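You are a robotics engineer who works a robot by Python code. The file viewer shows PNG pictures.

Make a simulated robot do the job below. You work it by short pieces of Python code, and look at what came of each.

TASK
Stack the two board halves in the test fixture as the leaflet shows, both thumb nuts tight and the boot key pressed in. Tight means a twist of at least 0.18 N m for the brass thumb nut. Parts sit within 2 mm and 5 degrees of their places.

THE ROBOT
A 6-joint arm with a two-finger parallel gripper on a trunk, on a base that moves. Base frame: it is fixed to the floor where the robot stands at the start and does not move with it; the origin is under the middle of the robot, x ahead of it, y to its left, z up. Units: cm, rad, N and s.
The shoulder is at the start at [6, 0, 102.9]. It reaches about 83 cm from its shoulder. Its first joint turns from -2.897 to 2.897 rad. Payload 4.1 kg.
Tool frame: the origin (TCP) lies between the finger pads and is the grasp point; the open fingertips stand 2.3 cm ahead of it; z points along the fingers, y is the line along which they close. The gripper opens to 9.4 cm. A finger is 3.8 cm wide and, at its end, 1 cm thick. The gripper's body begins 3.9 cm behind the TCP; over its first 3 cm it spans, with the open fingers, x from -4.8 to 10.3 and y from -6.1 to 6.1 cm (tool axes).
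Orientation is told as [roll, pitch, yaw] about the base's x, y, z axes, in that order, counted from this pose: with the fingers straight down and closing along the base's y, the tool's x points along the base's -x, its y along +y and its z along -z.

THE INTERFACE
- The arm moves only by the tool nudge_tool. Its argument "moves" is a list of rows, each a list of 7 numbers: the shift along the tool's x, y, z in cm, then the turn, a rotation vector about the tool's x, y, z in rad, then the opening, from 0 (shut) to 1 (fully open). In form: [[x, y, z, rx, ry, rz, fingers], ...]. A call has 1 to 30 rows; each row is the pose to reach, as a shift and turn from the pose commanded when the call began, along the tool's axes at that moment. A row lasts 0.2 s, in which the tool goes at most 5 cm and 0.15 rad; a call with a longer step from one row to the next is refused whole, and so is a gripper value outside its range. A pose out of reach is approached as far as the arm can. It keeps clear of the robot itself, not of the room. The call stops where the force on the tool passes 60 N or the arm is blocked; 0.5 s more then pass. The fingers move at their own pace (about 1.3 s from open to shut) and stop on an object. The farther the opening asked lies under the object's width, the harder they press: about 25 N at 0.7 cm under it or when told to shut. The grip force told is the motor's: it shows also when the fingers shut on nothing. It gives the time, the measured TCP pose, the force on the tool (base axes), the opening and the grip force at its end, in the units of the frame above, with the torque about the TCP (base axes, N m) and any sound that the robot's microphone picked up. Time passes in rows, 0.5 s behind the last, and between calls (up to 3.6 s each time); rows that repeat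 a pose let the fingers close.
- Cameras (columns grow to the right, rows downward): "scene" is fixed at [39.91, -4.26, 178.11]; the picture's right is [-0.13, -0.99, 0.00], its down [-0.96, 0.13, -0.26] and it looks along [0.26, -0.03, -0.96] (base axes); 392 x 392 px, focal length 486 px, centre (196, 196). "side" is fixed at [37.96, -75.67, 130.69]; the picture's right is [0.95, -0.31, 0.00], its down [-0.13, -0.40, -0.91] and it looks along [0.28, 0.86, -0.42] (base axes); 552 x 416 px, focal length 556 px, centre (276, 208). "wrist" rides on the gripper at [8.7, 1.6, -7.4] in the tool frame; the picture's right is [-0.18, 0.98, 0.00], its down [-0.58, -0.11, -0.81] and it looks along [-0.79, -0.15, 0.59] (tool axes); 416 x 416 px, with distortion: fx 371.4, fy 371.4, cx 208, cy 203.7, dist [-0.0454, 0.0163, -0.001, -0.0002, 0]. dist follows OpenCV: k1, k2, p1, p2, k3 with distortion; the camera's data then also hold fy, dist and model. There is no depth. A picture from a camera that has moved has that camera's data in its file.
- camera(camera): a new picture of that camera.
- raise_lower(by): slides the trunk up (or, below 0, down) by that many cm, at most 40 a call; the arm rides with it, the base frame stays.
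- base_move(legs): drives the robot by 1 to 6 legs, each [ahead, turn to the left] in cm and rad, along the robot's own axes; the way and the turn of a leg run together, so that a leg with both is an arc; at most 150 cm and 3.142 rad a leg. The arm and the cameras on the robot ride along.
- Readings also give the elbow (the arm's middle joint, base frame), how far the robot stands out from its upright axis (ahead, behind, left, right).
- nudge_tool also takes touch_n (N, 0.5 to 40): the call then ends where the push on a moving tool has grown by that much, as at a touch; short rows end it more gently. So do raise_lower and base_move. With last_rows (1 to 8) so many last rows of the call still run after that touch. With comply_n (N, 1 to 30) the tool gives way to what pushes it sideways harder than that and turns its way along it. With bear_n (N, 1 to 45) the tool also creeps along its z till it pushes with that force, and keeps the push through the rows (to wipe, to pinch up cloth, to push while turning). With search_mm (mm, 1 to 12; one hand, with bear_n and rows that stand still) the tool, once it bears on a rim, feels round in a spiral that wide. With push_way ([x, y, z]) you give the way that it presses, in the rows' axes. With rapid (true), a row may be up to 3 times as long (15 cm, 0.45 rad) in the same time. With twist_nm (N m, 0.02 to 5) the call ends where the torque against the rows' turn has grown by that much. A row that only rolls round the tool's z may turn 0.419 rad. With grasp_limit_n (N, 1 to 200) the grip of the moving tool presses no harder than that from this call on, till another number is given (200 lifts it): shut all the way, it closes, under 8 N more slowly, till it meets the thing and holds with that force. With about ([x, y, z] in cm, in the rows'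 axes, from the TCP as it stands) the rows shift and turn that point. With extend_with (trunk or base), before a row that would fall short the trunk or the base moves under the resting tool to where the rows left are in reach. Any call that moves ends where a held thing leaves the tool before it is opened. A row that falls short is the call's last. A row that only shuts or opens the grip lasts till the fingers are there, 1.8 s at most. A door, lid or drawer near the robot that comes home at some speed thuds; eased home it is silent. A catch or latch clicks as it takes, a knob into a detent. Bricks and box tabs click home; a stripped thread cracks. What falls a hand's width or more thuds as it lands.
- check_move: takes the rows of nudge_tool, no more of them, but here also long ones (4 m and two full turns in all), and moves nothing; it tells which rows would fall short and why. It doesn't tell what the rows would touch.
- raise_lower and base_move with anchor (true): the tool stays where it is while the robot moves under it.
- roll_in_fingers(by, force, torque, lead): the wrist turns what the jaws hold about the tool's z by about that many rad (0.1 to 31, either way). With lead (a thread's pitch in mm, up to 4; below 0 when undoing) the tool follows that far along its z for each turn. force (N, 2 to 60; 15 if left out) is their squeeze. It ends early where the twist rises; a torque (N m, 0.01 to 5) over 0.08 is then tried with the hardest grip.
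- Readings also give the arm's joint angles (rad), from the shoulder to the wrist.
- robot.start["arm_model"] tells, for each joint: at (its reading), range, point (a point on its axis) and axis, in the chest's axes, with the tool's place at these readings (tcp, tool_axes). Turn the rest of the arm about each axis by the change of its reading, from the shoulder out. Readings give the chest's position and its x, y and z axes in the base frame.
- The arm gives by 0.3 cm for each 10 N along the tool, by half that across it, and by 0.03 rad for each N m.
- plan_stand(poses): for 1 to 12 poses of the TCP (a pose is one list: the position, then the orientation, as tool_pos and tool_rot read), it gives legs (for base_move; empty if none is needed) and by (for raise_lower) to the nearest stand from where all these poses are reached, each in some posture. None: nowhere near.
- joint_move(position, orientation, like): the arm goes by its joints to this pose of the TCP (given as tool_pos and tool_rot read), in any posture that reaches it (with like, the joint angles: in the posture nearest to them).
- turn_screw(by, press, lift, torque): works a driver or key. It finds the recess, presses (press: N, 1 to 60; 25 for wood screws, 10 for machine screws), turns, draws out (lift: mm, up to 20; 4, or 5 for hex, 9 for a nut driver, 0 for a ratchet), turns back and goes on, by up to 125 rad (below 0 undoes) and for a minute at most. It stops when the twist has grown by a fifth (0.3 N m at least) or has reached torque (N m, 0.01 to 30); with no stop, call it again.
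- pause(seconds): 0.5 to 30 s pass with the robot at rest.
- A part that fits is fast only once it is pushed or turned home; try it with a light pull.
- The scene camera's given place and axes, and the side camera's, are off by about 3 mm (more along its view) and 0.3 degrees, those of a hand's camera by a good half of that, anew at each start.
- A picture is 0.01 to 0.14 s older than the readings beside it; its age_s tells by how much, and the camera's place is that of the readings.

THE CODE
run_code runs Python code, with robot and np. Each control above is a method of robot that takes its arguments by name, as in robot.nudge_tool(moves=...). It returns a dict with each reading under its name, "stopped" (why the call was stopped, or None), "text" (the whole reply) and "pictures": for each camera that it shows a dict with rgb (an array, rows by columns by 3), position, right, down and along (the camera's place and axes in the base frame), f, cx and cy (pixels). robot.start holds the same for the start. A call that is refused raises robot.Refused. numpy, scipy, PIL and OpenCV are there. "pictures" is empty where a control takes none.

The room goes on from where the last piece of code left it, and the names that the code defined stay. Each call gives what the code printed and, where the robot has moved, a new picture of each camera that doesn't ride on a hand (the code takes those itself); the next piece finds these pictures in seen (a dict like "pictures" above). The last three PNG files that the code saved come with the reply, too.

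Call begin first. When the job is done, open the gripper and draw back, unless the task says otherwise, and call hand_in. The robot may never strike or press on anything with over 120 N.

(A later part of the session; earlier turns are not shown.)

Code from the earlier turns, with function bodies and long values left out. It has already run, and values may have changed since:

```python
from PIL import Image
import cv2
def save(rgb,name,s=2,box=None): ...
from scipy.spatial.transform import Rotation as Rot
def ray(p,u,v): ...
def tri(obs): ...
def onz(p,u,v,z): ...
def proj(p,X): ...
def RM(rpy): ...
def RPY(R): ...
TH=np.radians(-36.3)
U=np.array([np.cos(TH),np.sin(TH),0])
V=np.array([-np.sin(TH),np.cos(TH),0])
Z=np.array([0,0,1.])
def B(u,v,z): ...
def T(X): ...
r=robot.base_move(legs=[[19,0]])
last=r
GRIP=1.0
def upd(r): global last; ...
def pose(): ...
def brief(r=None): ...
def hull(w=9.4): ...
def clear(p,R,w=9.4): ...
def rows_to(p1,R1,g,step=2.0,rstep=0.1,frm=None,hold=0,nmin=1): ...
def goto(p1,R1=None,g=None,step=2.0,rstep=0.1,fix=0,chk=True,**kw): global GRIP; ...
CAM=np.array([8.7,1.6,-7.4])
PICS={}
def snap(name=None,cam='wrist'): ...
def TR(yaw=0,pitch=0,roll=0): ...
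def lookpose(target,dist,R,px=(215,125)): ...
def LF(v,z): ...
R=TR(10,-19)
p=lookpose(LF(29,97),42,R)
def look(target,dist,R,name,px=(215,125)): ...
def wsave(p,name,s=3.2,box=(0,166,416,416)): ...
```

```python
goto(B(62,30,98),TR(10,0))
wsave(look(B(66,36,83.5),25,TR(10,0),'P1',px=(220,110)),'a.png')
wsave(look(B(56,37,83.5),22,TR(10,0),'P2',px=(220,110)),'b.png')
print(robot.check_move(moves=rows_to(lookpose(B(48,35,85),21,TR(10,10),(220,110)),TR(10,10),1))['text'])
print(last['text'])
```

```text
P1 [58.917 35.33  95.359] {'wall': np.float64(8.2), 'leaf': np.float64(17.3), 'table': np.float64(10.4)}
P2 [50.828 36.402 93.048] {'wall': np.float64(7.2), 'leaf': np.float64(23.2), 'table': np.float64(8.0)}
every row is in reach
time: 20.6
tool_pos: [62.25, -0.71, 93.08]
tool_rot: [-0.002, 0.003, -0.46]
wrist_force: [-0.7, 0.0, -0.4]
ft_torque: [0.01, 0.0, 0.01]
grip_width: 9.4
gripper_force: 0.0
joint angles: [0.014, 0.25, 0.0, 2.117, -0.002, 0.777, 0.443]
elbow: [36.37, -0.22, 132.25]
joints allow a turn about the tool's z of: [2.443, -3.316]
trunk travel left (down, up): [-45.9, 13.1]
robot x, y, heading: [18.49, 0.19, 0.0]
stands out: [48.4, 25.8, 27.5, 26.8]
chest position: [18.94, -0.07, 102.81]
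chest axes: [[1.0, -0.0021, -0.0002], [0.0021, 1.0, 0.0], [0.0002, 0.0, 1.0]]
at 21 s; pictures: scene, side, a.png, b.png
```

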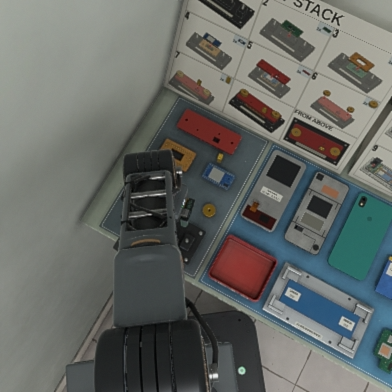

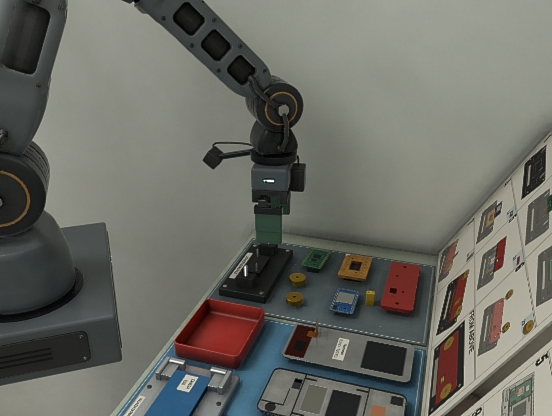

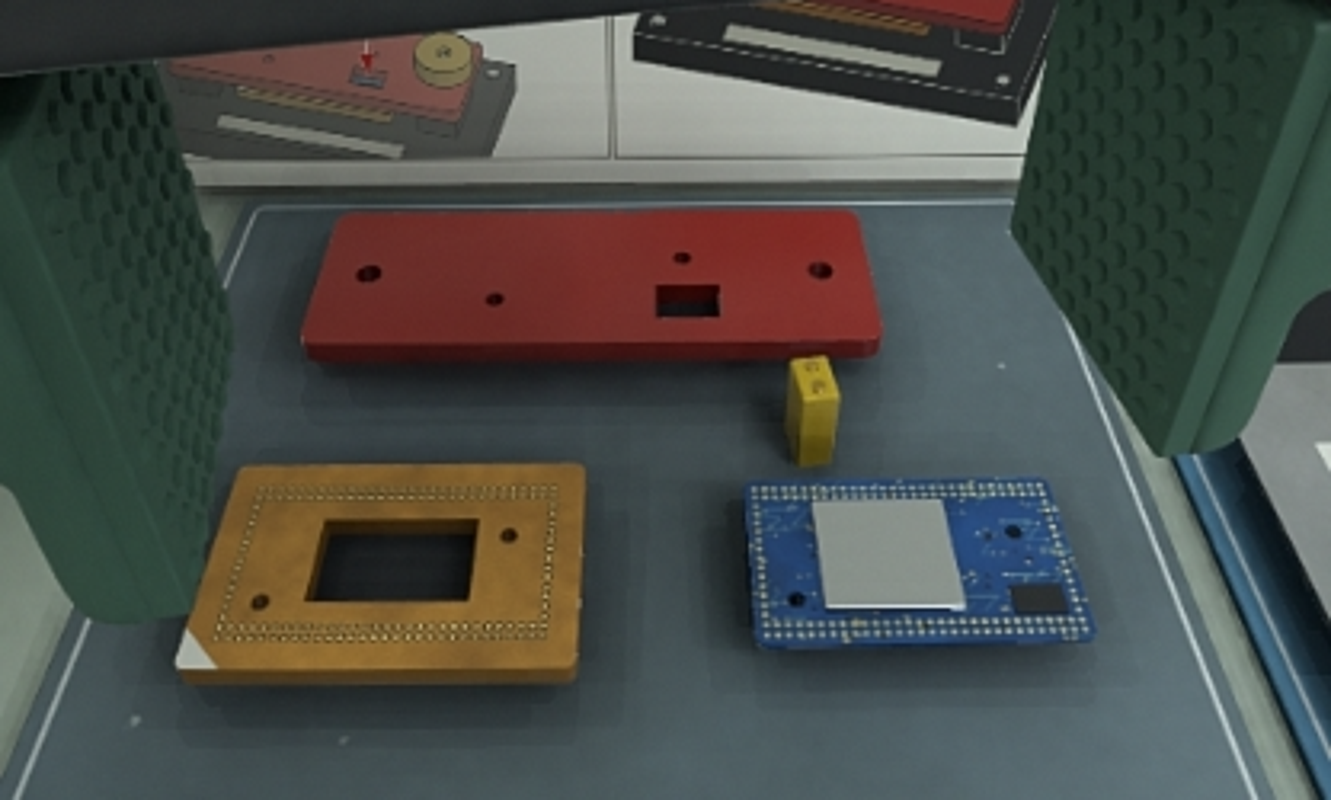

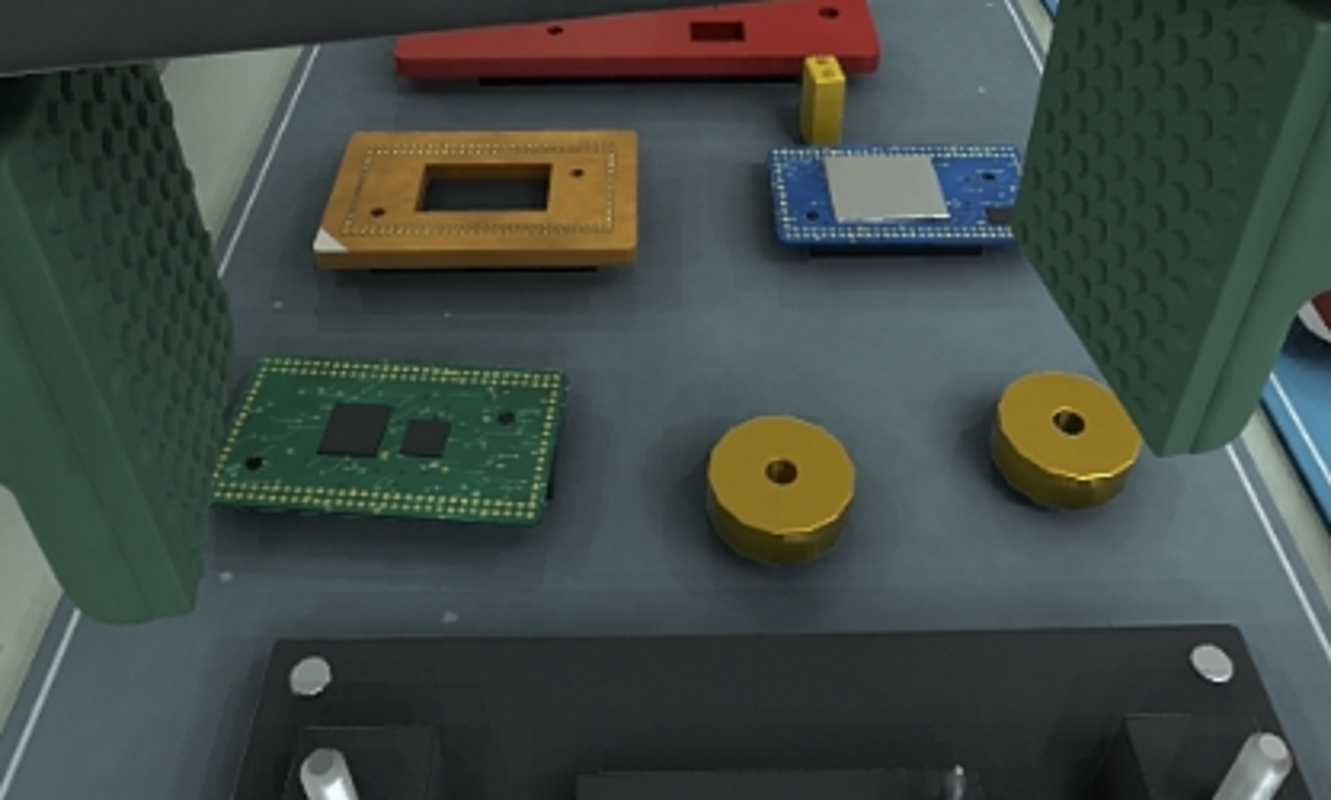

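```python
wsave(look(B(49,35,85),19.5,TR(10,0),'F1',px=(220,100)),'a.png')
wsave(look(B(48,35,85),19.5,TR(50,0),'F2',px=(220,100)),'b.png')
wsave(look(B(48,35,85),19.5,TR(90,0),'F3',px=(220,100)),'c.png')
```

```text
F1 [45.806 34.461 92.932] {'wall': np.float64(9.1), 'leaf': np.float64(27.5), 'table': np.float64(7.9)}
F2 [45.899 32.534 92.932] {'wall': np.float64(10.2), 'leaf': np.float64(25.0), 'table': np.float64(7.9)}
F3 [47.976 31.761 92.932] {'wall': np.float64(13.6), 'leaf': np.float64(23.1), 'table': np.float64(7.9)}
at 25 s; pictures: scene, side, a.png, b.png, c.png
```

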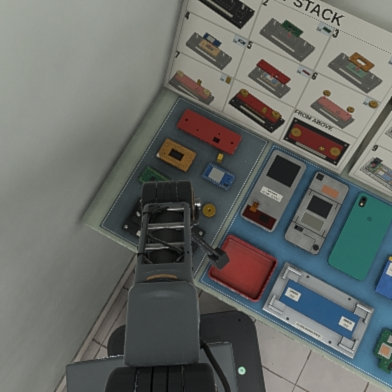

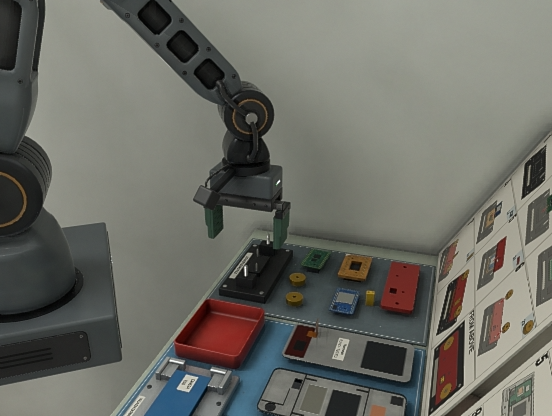

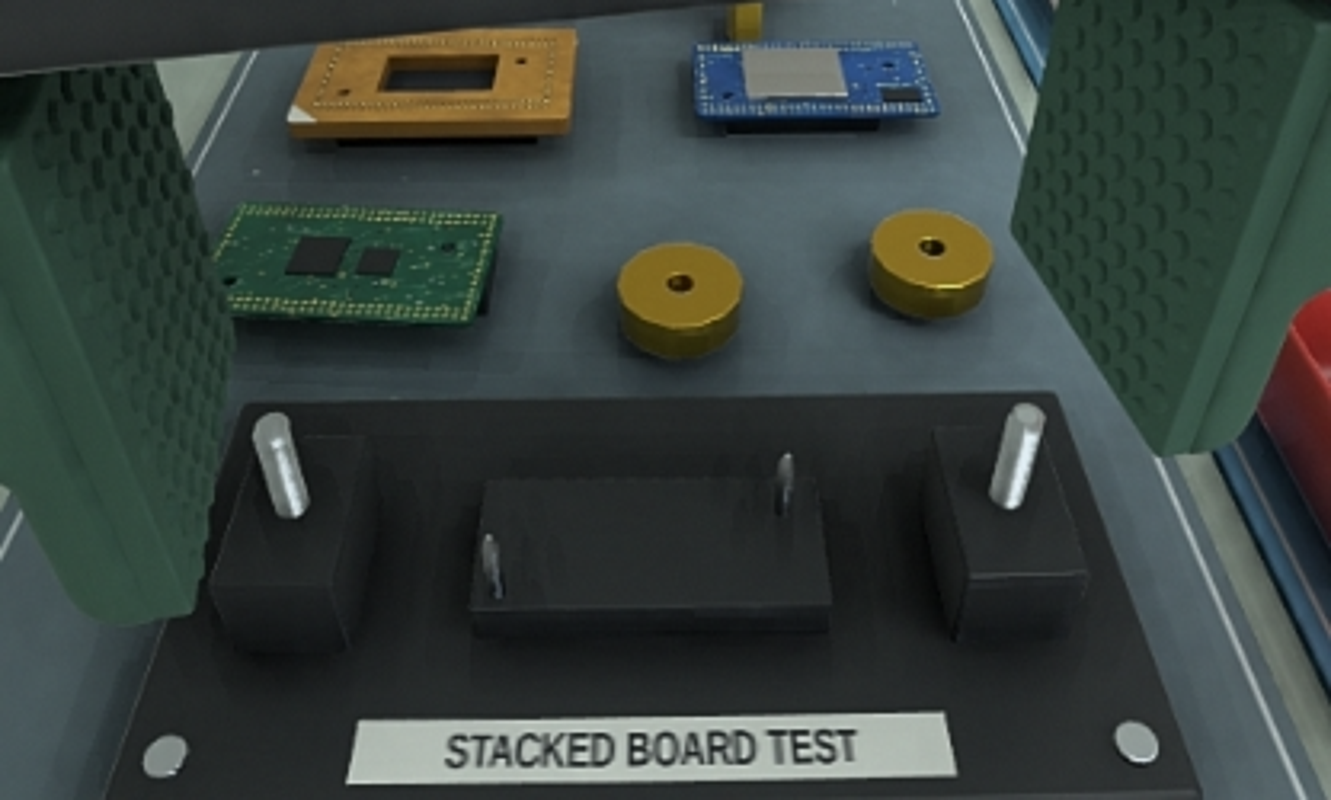

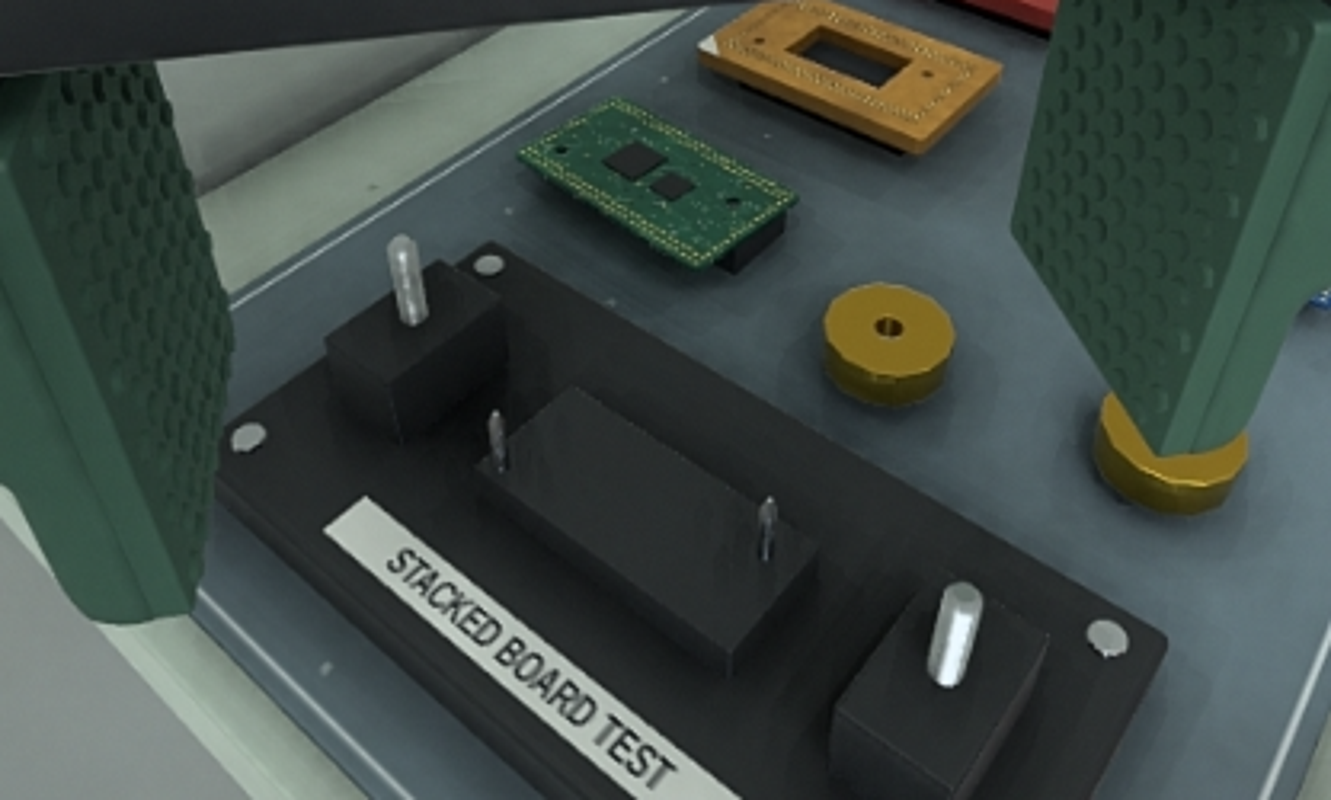

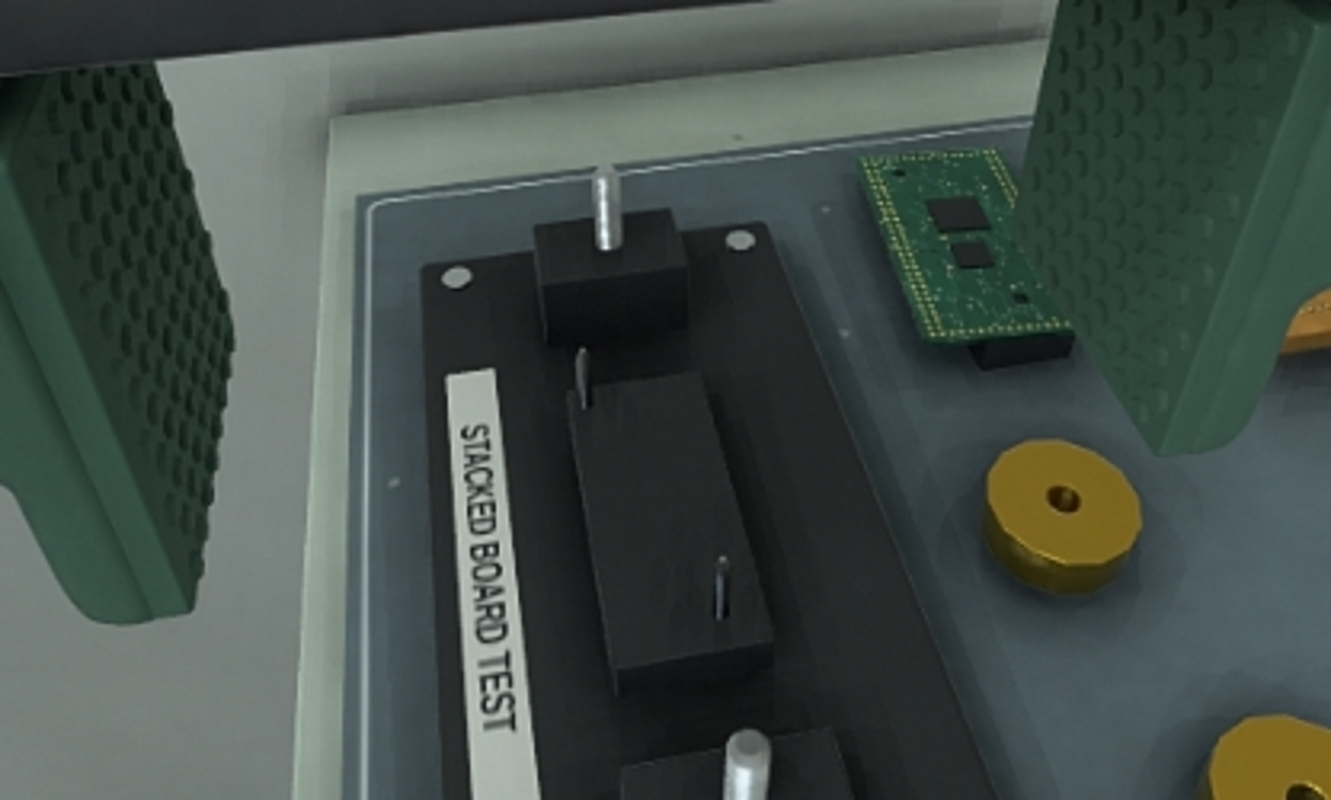

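```python
wsave(look(B(50,35,85),21,TR(135,0),'F4',px=(220,100)),'a.png')
wsave(look(B(57,37,84),20,TR(90,0),'P3',px=(220,100)),'b.png')
wsave(look(B(66,36,84),22,TR(90,0),'P4',px=(220,100)),'c.png')
```

```text
F4 [52.834 31.955 94.111] {'wall': np.float64(10.7), 'leaf': np.float64(17.5), 'table': np.float64(9.1)}
P3 [56.934 33.455 92.325] {'wall': np.float64(11.9), 'leaf': np.float64(15.1), 'table': np.float64(7.3)}
P4 [65.768 31.23  93.897] {'wall': np.float64(14.2), 'leaf': np.float64(8.2), 'table': np.float64(8.9)}
at 30 s; pictures: scene, side, a.png, b.png, c.png
```

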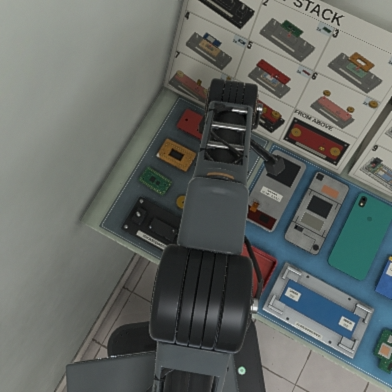

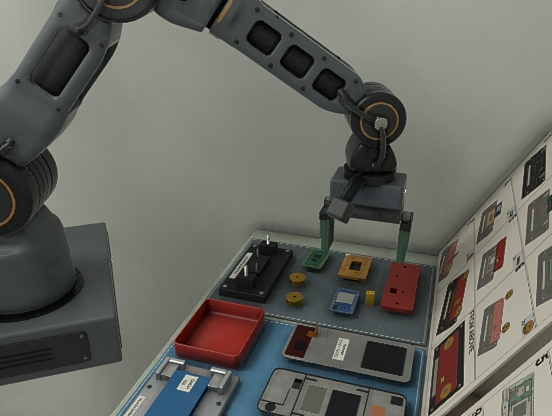

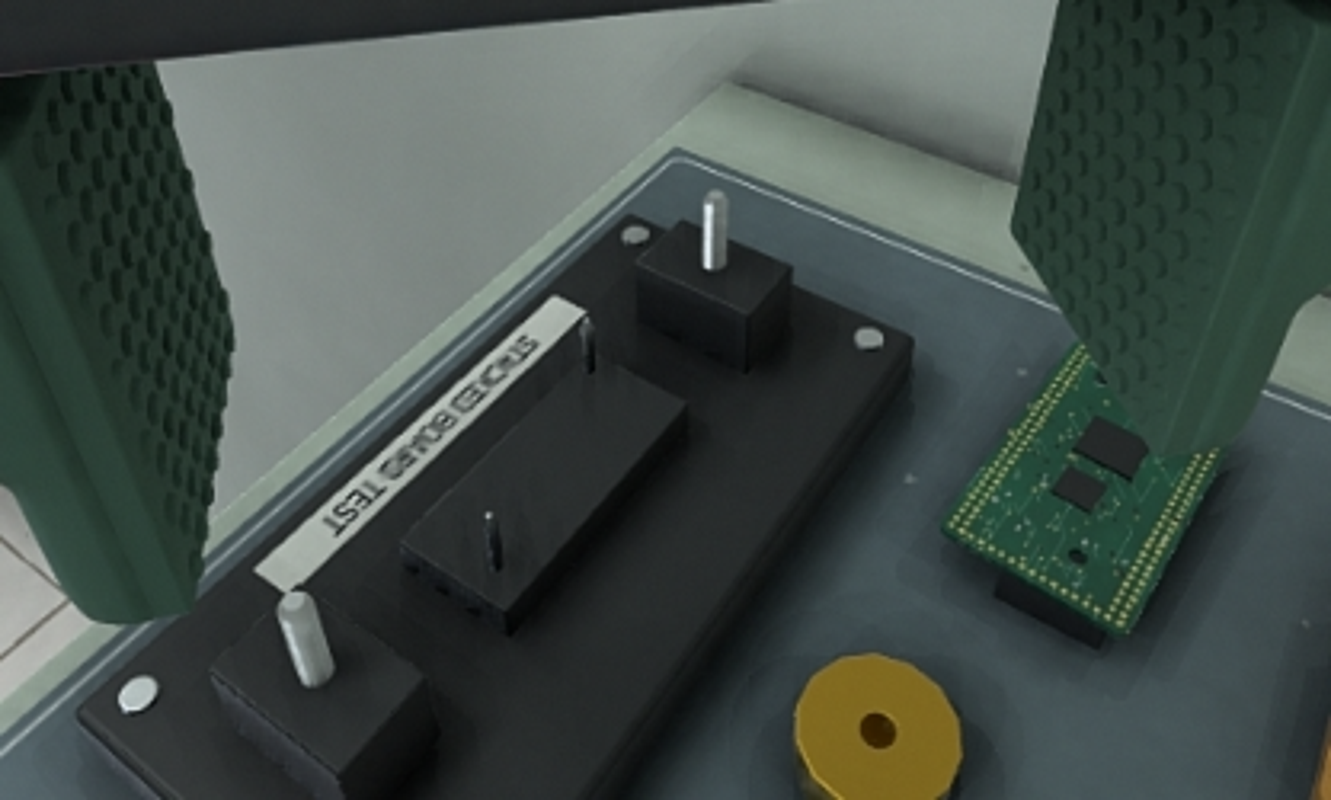

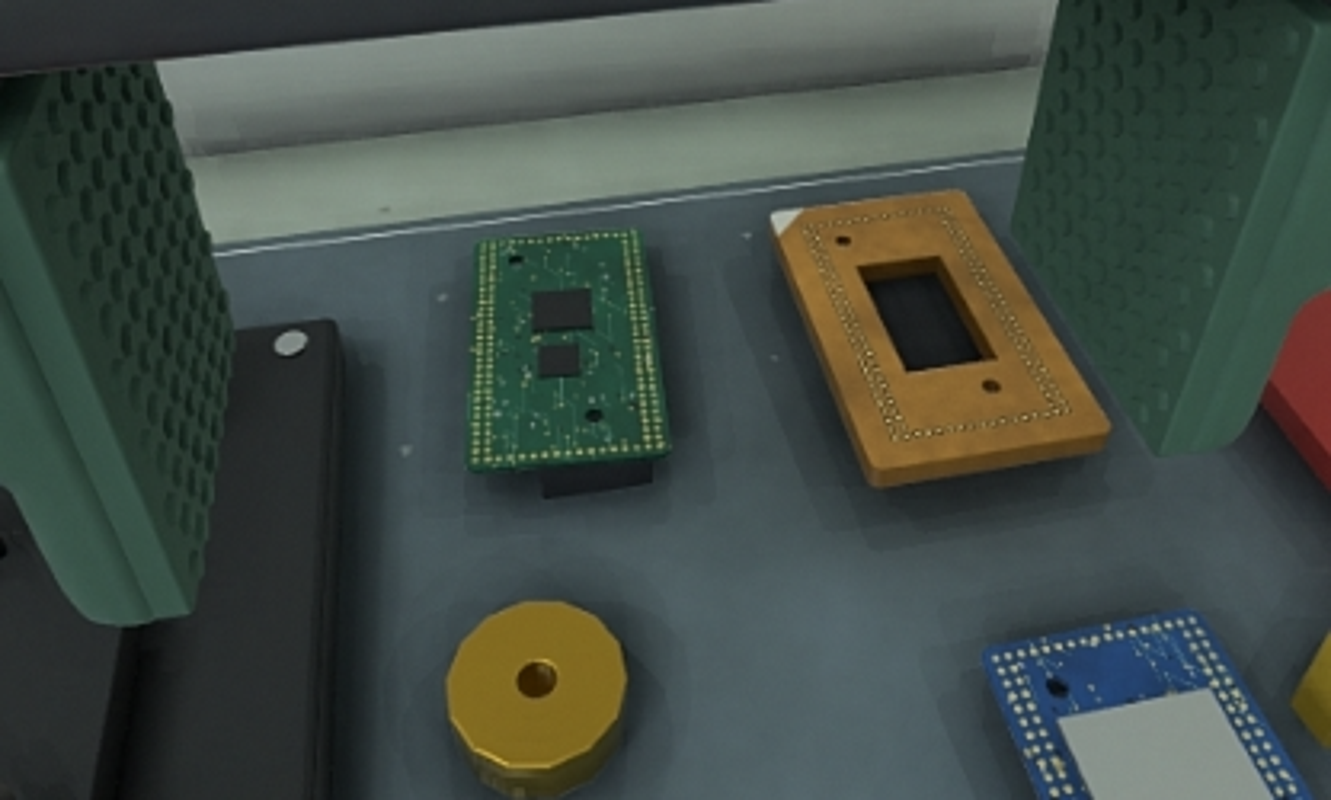

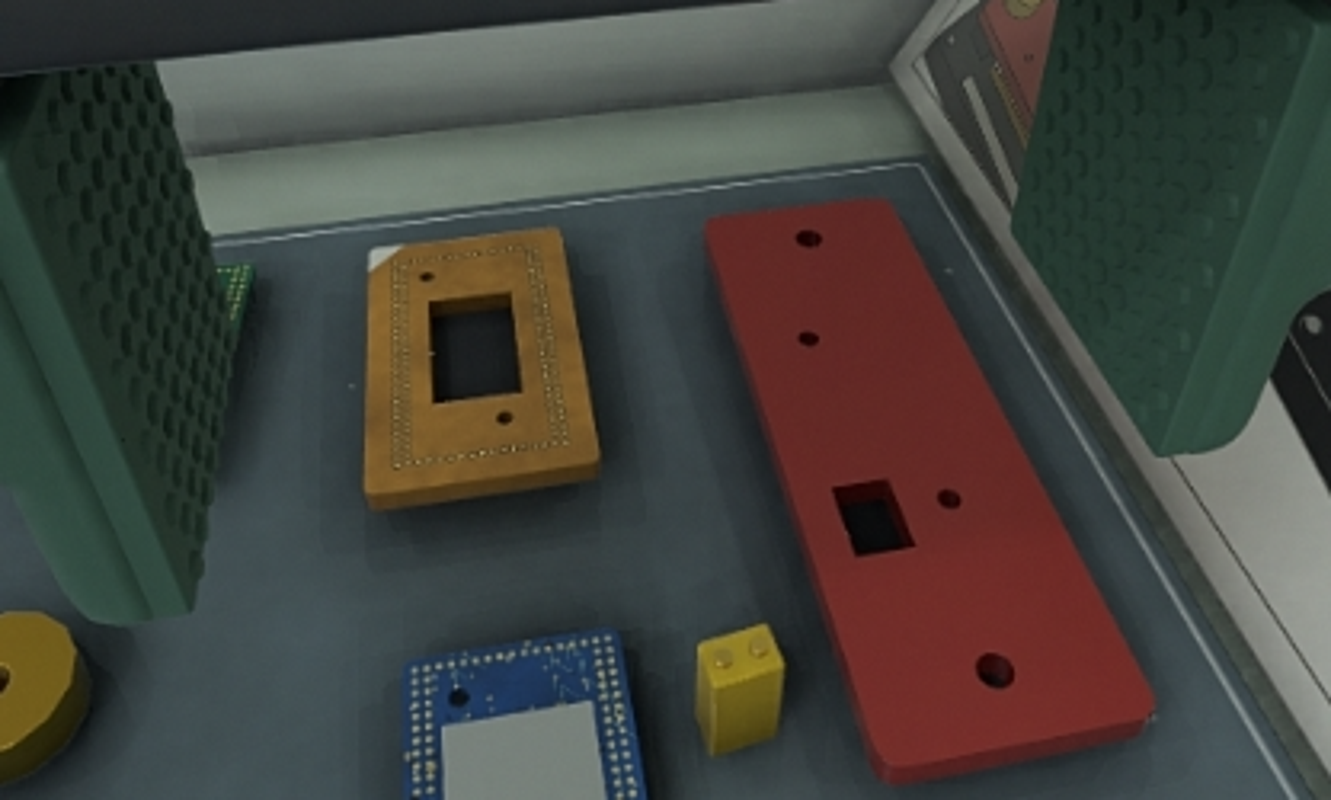

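```python
from scipy.optimize import least_squares
from scipy import ndimage as ndi
def d2p(X,Y): return 416-X/3.2,416-(Y/3.2+166)
def p2d(x,y): return (416-x)*3.2,(416-y-166)*3.2
def camR(p): return np.stack([p['right'],p['down'],p['along']],1)
def orth(M): u,_,v=np.linalg.svd(M);return u@v
Cs=[p['tR'].T@camR(p) for p in PICS.values()];ts=[p['tR'].T@(p['position']-p['tp']) for p in PICS.values()]
RC0=orth(np.mean(Cs,0));TC0=np.mean(ts,0);print(RC0,TC0,np.std(ts,0),[round(Rot.from_matrix(orth(RC0.T@c)).magnitude(),4) for c in Cs])
def blob(p,x,y,rad,sign=-1):
    im=p['rgb'].astype(float);g=im.max(2) if sign<0 else im.mean(2)
    k=4;gg=cv2.resize(g,None,fx=k,fy=k,interpolation=cv2.INTER_CUBIC)
    for it in range(4):
        n=int((rad+3)*k);x0=int(x*k);y0=int(y*k)
        ys,xs=np.mgrid[max(y0-n,0):min(y0+n+1,416*k),max(x0-n,0):min(x0+n+1,416*k)]
        v=gg[ys,xs];xx=(xs+.5)/k;yy=(ys+.5)/k;rr=np.hypot(xx-x,yy-y)
        bg=np.median(v[(rr>rad+1)&(rr<rad+2.5)]);d=sign*(v-bg);pk=np.percentile(d[rr<rad*.8],70)
        w=np.clip((d/pk-.3)/.4,0,1)*(rr<rad+1.2)
        x=(w*xx).sum()/w.sum();y=(w*yy).sum()/w.sum()
    return x,y
OBS={'P1':dict(redH1=(368,273),redH2=(820,270),redh1=(494,299),redh2=(682,258),orH1=(260,602),orH2=(508,535),blH1=(796,599),blH2=(1013,531),sa=(135,720),sb=(344,740),sc=(1001,366)),
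'P2':dict(redh1=(555,30),orH1=(377,212),orH2=(577,173),blH1=(812,215),blH2=(989,176),grH1=(253,463),grH2=(506,418),nut1=(781,471),nut2=(1068,422),scBL=(310,676),scBR=(1212,663),sa=(278,304),sb=(447,315),sc=(981,90),sd=(226,576),se=(450,617)),
'F1':dict(orH1=(344,92),orH2=(520,61),blH1=(727,95),blH2=(888,65),grH1=(229,281),grH2=(448,246),nut1=(680,283),nut2=(932,246),scFL=(165,756),scFR=(1137,741),sa=(256,172),sb=(405,178),pLt=(489,535),pLb=(497,594),pRt=(787,454),pRb=(783,511)),
'F2':dict(orH1=(759,41),orH2=(927,73),grH1=(561,149),grH2=(733,201),nut1=(888,326),scBL=(488,264),scFL=(248,437),scBR=(1107,637),sa=(664,78),sb=(767,135),sd=(508,211),se=(611,302),sf=(325,668),pLt=(496,411),pLb=(501,468),pRt=(769,497),pRb=(765,555)),
'F3':dict(grH1=(899,173),grH2=(1021,297),nut1=(1063,498),scBL=(740,240),scFL=(456,277),sd=(826,210),se=(844,333),sf=(393,483),pLt=(582,348),pLb=(586,405),pRt=(723,557),pRb=(720,616)),
'F4':dict(grH2=(1077,555),nut1=(877,731),scFL=(635,235),scBL=(868,338),scFR=(138,694),sd=(1021,372),se=(910,479),sb=(1305,623),pLt=(587,318),pLb=(590,370),pRt=(490,513),pRb=(496,567)),
'P3':dict(grH1=(515,259),grH2=(594,415),orH1=(843,240),orH2=(991,386),nut1=(536,678),blH1=(1057,687),scBL=(290,343),sa=(747,235),sb=(774,357),sd=(442,297),se=(405,450)),
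'P4':dict(orH1=(427,276),orH2=(504,418),blH1=(458,697),redH1=(808,238),redh1=(808,338),redh2=(949,498),redH2=(995,670),sb=(351,385))}
def refine(n,k,X,Y):
    x,y=d2p(X,Y);p=PICS[n]
    if k.startswith('sc') and len(k)==4: a=blob(p,x,y,6.5,1)
    elif k.startswith('redH'): a=blob(p,x,y,5.5,-1)
    elif k[:2] in('re','or','bl','gr'): a=blob(p,x,y,3,-1)
    elif k[0]=='s' and len(k)==2: a=blob(p,x,y,1.8,1)
    else: a=(x,y)
    if not np.hypot(a[0]-x,a[1]-y)<1.0: print('far',n,k,p2d(*a),(X,Y));a=(x,y)
    return a
O=[(n,k,*refine(n,k,*xy)) for n,d in OBS.items() for k,xy in d.items()]
def toolpose(p):
    R=orth(camR(p)@RC0.T);return np.array(p['position'])-R@TC0,R
def cal(p,he,dv=np.zeros(6)):
    t,R=toolpose(p);R=Rot.from_rotvec(dv[3:]).as_matrix()@R;t=t+dv[:3]
    Rc=R@Rot.from_rotvec(he[3:]).as_matrix()@RC0
    q=dict(p);q.update(position=t+R@(TC0+he[:3]),right=Rc[:,0],down=Rc[:,1],along=Rc[:,2]);return q
def BA(O,sp=0.02,sr=0.001,verbose=True):
    names=sorted({o[1] for o in O});views=sorted({o[0] for o in O})
    X0=np.array([tri([(PICS[n],x,y) for n,kk,x,y in O if kk==k])[0] for k in names])
    idx={n:([names.index(o[1]) for o in O if o[0]==n],np.array([o[2:] for o in O if o[0]==n])) for n in views}
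    def f(a):
        he=a[:6];dv=a[6:6+6*len(views)].reshape(-1,6);X=a[6+6*len(views):].reshape(-1,3);res=[]
        for i,n in enumerate(views): res.append(((proj(cal(PICS[n],he,dv[i]),X[idx[n][0]])-idx[n][1])/0.3).ravel())
        res+= [he[:3]/0.2,he[3:]/0.004,(dv[:,:3]/sp).ravel(),(dv[:,3:]/sr).ravel()]
        return np.concatenate(res)
    s=least_squares(f,np.r_[np.zeros(6+6*len(views)),X0.ravel()],loss='soft_l1',f_scale=2,x_scale='jac')
    a=s.x;cov=np.linalg.inv(s.jac.T@s.jac)
    if verbose:
        print('rms px',np.sqrt(np.mean(f(a)[:2*len(O)]**2))*.3,'he',a[:3],a[3:6]*1000,'sd',np.sqrt(np.diag(cov))[:6]*[1,1,1,1e3,1e3,1e3])
        for i,n in enumerate(views): print(n,a[6+6*i:12+6*i]*[1,1,1,1e3,1e3,1e3])
    return a[:6],dict(zip(names,a[6+6*len(views):].reshape(-1,3))),dict(zip(views,a[6:6+6*len(views)].reshape(-1,6)))
HE,PT,DV=BA(O)
for k,X in PT.items(): print(k,T(X))
for a,b in(('grH1','grH2'),('orH1','orH2'),('blH1','blH2'),('redh1','redh2'),('pLt','pRt'),('pLb','pRb'),('redH1','redH2'),('scFL','scFR'),('scBL','scBR')):
    d=T(PT[a]-PT[b]);print(a,b,np.linalg.norm(d[:2]).round(3),np.degrees(np.arctan2(-d[0],d[1])).round(2))
```

```text
[[-0.183 -0.582 -0.792]
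 [ 0.983 -0.109 -0.148]
 [-0.    -0.806  0.592]] [ 8.614  1.618 -7.474] [0.1   0.093 0.069] [0.0017, 0.0026, 0.0019, 0.0031, 0.0024, 0.0015, 0.0028, 0.002, 0.0026, 0.0021, 0.0008, 0.001, 0.0026, 0.0012, 0.0034]
far P2 redh1 (np.float64(553.4973704177642), np.float64(13.492944179871666)) (555, 30)
far F1 blH2 (np.float64(889.0169022625702), np.float64(71.95307408660983)) (888, 65)
far F1 sb (np.float64(409.48120715859517), np.float64(190.5096110655961)) (405, 178)
far F2 orH1 (np.float64(755.6873750793044), np.float64(47.643042330049866)) (759, 41)
far F3 scBL (np.float64(740.5457427586093), np.float64(235.0276207297735)) (740, 240)
far F4 scFL (np.float64(634.7381477241726), np.float64(227.58474659972774)) (635, 235)
rms px 0.14723783757821107 he [ 0.078  0.074 -0.023] [-2.684 -2.171 -0.338] sd [0.034 0.036 0.2   1.108 1.265 1.988]
F1 [-0.007  0.024  0.017  0.005 -0.493 -0.302]
F2 [ 0.101 -0.02  -0.001 -0.348  0.117 -0.156]
F3 [-0.012  0.001 -0.013 -0.513  0.311  1.971]
F4 [ 0.002  0.003  0.008  0.197 -0.198 -0.229]
P1 [ 0.003 -0.07   0.002 -1.229 -0.25  -0.625]
P2 [-0.009  0.049 -0.045  1.43   0.89   0.036]
P3 [-0.052 -0.048 -0.003  0.14   0.441  0.045]
P4 [ 0.019  0.039  0.026  1.111 -0.432 -0.188]
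blH1 [62.593 32.883 83.305]
blH2 [63.992 28.501 83.323]
grH1 [55.661 43.78  83.309]
grH2 [56.69  39.275 83.31 ]
nut1 [55.177 34.265 83.6  ]
nut2 [56.22  28.856 83.611]
orH1 [62.362 42.686 83.673]
orH2 [63.769 38.278 83.687]
pLb [47.397 37.17  84.428]
pLt [47.408 37.151 85.857]
pRb [48.815 32.749 84.438]
pRt [48.825 32.776 85.847]
redH1 [71.068 42.315 83.759]
redH2 [71.086 31.499 83.755]
redh1 [70.179 39.21  83.76 ]
redh2 [71.583 34.809 83.755]
sa [60.886 44.851 82.265]
sb [60.527 41.017 82.276]
sc [69.388 27.28  82.233]
scBL [51.291 41.674 83.776]
scBR [51.317 28.034 83.787]
scFL [45.281 41.645 83.772]
scFR [45.323 28.049 83.777]
sd [54.018 44.051 82.251]
se [53.221 39.996 82.258]
sf [43.764 37.88  82.225]
grH1 grH2 4.622 12.87
orH1 orH2 4.627 17.7
blH1 blH2 4.601 17.71
redh1 redh2 4.619 17.69
pLt pRt 4.599 17.94
pLb pRb 4.643 17.78
redH1 redH2 10.816 0.1
scFL scFR 13.596 0.18
scBL scBR 13.641 0.11
at 30 s; pictures: none, as the robot has not moved
```

```python
def cmp(name=None):
    r=upd(robot.pause(seconds=0.5));p=snap(name)
    t,R=pose();print(r['time'],T(t),r['tool_rot'],R.T@(p['position']-t),Rot.from_matrix(orth(RC0.T@R.T@camR(p))).as_rotvec()*1e3,r['chest position'],r['wrist_force'],r['joint angles']);return p
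print(T(pose()[0]),last['tool_rot'])
for i in range(3): cmp()
for i in range(4):
    r=upd(robot.nudge_tool(moves=[[0,-0.5,0,0,0,0,1]]));print('after',T(pose()[0]),last['tool_rot'])
    cmp();cmp()
```

```text
[65.654 31.043 94.18 ] [-0.001, 0.002, 0.941]
30.9 [65.638 31.081 94.18 ] [-0.003, 0.002, 0.941] [ 8.682  1.531 -7.357] [-2.462 -1.071 -0.743] [18.92, -0.08, 102.81] [0.1, -0.3, 0.5] [0.284, 0.524, 0.0, 1.658, -0.003, 0.958, -1.227]
31.4 [65.638 31.081 94.18 ] [-0.003, 0.002, 0.941] [ 8.682  1.531 -7.357] [-2.561 -1.074 -0.837] [18.92, -0.07, 102.81] [-0.2, -0.3, -0.8] [0.284, 0.524, 0.0, 1.658, -0.003, 0.958, -1.227]
31.9 [65.638 31.081 94.18 ] [-0.003, 0.002, 0.941] [ 8.682  1.531 -7.347] [-2.491 -1.101 -0.721] [18.92, -0.07, 102.81] [0.7, 0.0, -0.4] [0.284, 0.524, 0.0, 1.658, -0.003, 0.958, -1.227]
after [66.168 31.035 94.07 ] [-0.004, 0.001, 0.944]
33.0 [66.16  31.029 94.06 ] [-0.002, 0.001, 0.94] [ 8.545  1.638 -7.445] [-0.648  1.44  -0.885] [18.92, -0.07, 102.81] [-0.1, 0.4, 0.0] [0.29, 0.536, 0.0, 1.639, -0.002, 0.963, -1.232]
33.5 [66.16  31.029 94.06 ] [-0.002, 0.001, 0.94] [ 8.551  1.646 -7.445] [-0.648  1.41  -0.925] [18.92, -0.07, 102.81] [-0.5, 0.2, 0.0] [0.29, 0.536, 0.0, 1.641, -0.002, 0.963, -1.232]
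after [66.621 31.095 94.15 ] [-0.002, 0.001, 0.94]
34.6 [66.651 31.105 94.12 ] [-0.002, 0.001, 0.94] [ 8.615  1.513 -7.364] [ 0.797 -0.823 -0.32 ] [18.92, -0.07, 102.81] [0.4, -0.3, 0.0] [0.291, 0.548, 0.0, 1.62, -0.002, 0.972, -1.234]
35.1 [66.643 31.099 94.12 ] [-0.002, 0.001, 0.94] [ 8.615  1.513 -7.364] [ 0.826 -0.695 -0.337] [18.92, -0.07, 102.81] [-0.6, -0.2, 1.2] [0.291, 0.548, 0.0, 1.62, -0.002, 0.972, -1.234]
after [67.189 31.115 94.06 ] [0.0, 0.001, 0.94]
36.1 [67.203 31.113 94.07 ] [-0.002, 0.001, 0.94] [ 8.499  1.659 -7.365] [ 0.586  0.227 -1.159] [18.92, -0.07, 102.81] [-1.2, 0.3, -0.7] [0.295, 0.564, 0.0, 1.593, -0.002, 0.983, -1.237]
36.6 [67.197 31.121 94.08 ] [-0.002, 0.001, 0.94] [ 8.499  1.659 -7.365] [ 0.466  0.161 -1.294] [18.92, -0.07, 102.81] [-1.1, 0.7, 0.2] [0.295, 0.564, 0.0, 1.593, -0.002, 0.983, -1.237]
after [67.809 31.149 94.02 ] [-0.002, 0.001, 0.94]
37.7 [67.793 31.137 94.   ] [-0.002, 0.001, 0.94] [ 8.574  1.728 -7.575] [-1.73   0.582 -1.113] [18.92, -0.07, 102.81] [-0.3, 0.1, 0.0] [0.298, 0.576, 0.0, 1.571, -0.002, 0.991, -1.241]
38.2 [67.785 31.131 94.   ] [-0.002, 0.001, 0.94] [ 8.574  1.728 -7.575] [-1.709  0.645 -1.073] [18.92, -0.07, 102.81] [-0.3, 0.2, 0.4] [0.298, 0.576, 0.0, 1.571, -0.002, 0.991, -1.241]
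at 38 s; pictures: scene, side
```

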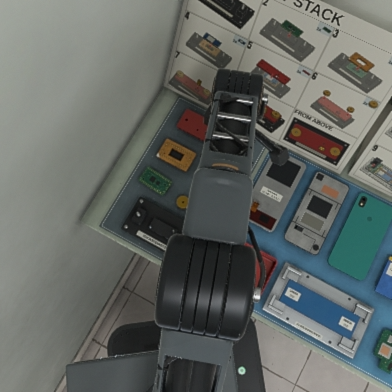

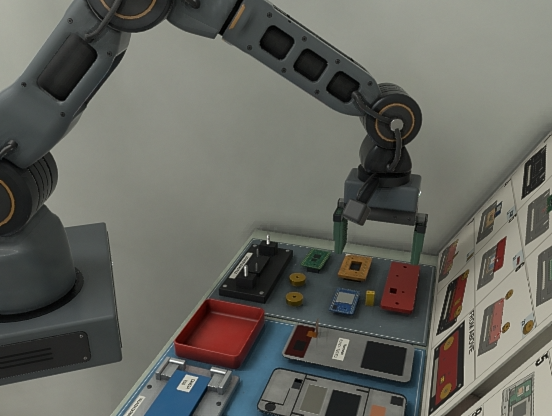

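```python
TC0=np.array([8.61,1.61,-7.44])
def toolpose(p):
    R1=orth(camR(p)@RC0.T);R=orth(R1+p['tR'])
    return (np.array(p['position'])-R@TC0+p['tp'])/2,R
HE,PT,DV=BA(O,0.05,0.001)
for k,X in PT.items(): print(k,T(X))
CP={n:cal(PICS[n],HE,DV[n]) for n in DV}
def ortho(p,u0,u1,v0,v1,z,res=0.02):
    us=np.arange(u1,u0-1e-9,-res);vs=np.arange(v1,v0-1e-9,-res)
    uu,vv=np.meshgrid(us,vs,indexing='ij')
    X=uu.reshape(-1,1)*U+vv.reshape(-1,1)*V+z*Z
    q=proj(p,X).reshape(*uu.shape,2).astype(np.float32)-0.5
    return cv2.remap(np.ascontiguousarray(p['rgb']).astype(np.uint8),q[...,0],q[...,1],cv2.INTER_CUBIC)
def ogrid(p,u0,u1,v0,v1,z,res=0.01,gain=1.3,marks=()):
    im=np.clip(ortho(p,u0,u1,v0,v1,z,res)*gain,0,255).astype(np.uint8).copy()
    for u in np.arange(np.ceil(u0),u1):
        y=int(round((u1-u)/res));cv2.line(im,(0,y),(14,y),(255,255,0),1);cv2.putText(im,str(int(u)),(16,y+4),0,.4,(255,255,0),1)
    for v in np.arange(np.ceil(v0),v1):
        x=int(round((v1-v)/res));cv2.line(im,(x,0),(x,14),(255,255,0),1);cv2.putText(im,str(int(v)),(x-8,26),0,.4,(255,255,0),1)
    for m in marks: cv2.drawMarker(im,(int(round((v1-m[1])/res)),int(round((u1-m[0])/res))),(255,0,255),0,9,1)
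    return im
def put(im,name): Image.fromarray(im).save(name)
put(np.vstack([np.hstack([ogrid(CP['P3'],54,59,38,45,83.31),ogrid(CP['P2'],54,59,38,45,83.31)]),np.hstack([ogrid(CP['P4'],60.5,65.5,37,44,83.68),ogrid(CP['P1'],60.5,65.5,27,34,83.31)])]),'a.png')
put(np.vstack([ogrid(CP['P4'],68,74,30,44,83.76),ogrid(CP['F1'],45,51,28,42,84.43,gain=2.2)]),'b.png')
```

```text
rms px 0.12688349987315853 he [ 0.095  0.039 -0.005] [-1.872 -2.11   0.109] sd [0.05  0.046 0.2   1.185 1.303 2.547]
F1 [-0.006 -0.016  0.02  -0.111 -0.045 -0.824]
F2 [ 0.031 -0.013 -0.036  0.034  0.097 -0.145]
F3 [-0.009  0.042  0.002 -0.258  0.005  1.599]
F4 [ 0.007 -0.015  0.013 -0.126 -0.031 -0.168]
P1 [-0.024 -0.014 -0.024 -0.198  0.054  0.094]
P2 [ 0.012  0.043 -0.016  0.147 -0.042  0.092]
P3 [-0.055 -0.037  0.026  0.437  0.102 -0.074]
P4 [ 0.042  0.015  0.013  0.163 -0.094 -0.297]
blH1 [62.621 32.854 83.274]
blH2 [64.022 28.47  83.29 ]
grH1 [55.683 43.762 83.272]
grH2 [56.712 39.255 83.272]
nut1 [55.194 34.242 83.565]
nut2 [56.236 28.831 83.583]
orH1 [62.393 42.666 83.636]
orH2 [63.799 38.255 83.653]
pLb [47.416 37.151 84.39 ]
pLt [47.427 37.132 85.82 ]
pRb [48.83  32.726 84.411]
pRt [48.839 32.753 85.82 ]
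redH1 [71.098 42.286 83.731]
redH2 [71.115 31.475 83.735]
redh1 [70.208 39.182 83.732]
redh2 [71.61  34.783 83.734]
sa [60.919 44.833 82.226]
sb [60.557 40.996 82.239]
sc [69.422 27.246 82.197]
scBL [51.309 41.655 83.739]
scBR [51.324 28.022 83.77 ]
scFL [45.304 41.637 83.719]
scFR [45.331 28.024 83.748]
sd [54.042 44.033 82.212]
se [53.242 39.976 82.22 ]
sf [43.791 37.853 82.196]
at 38 s; pictures: a.png, b.png
```

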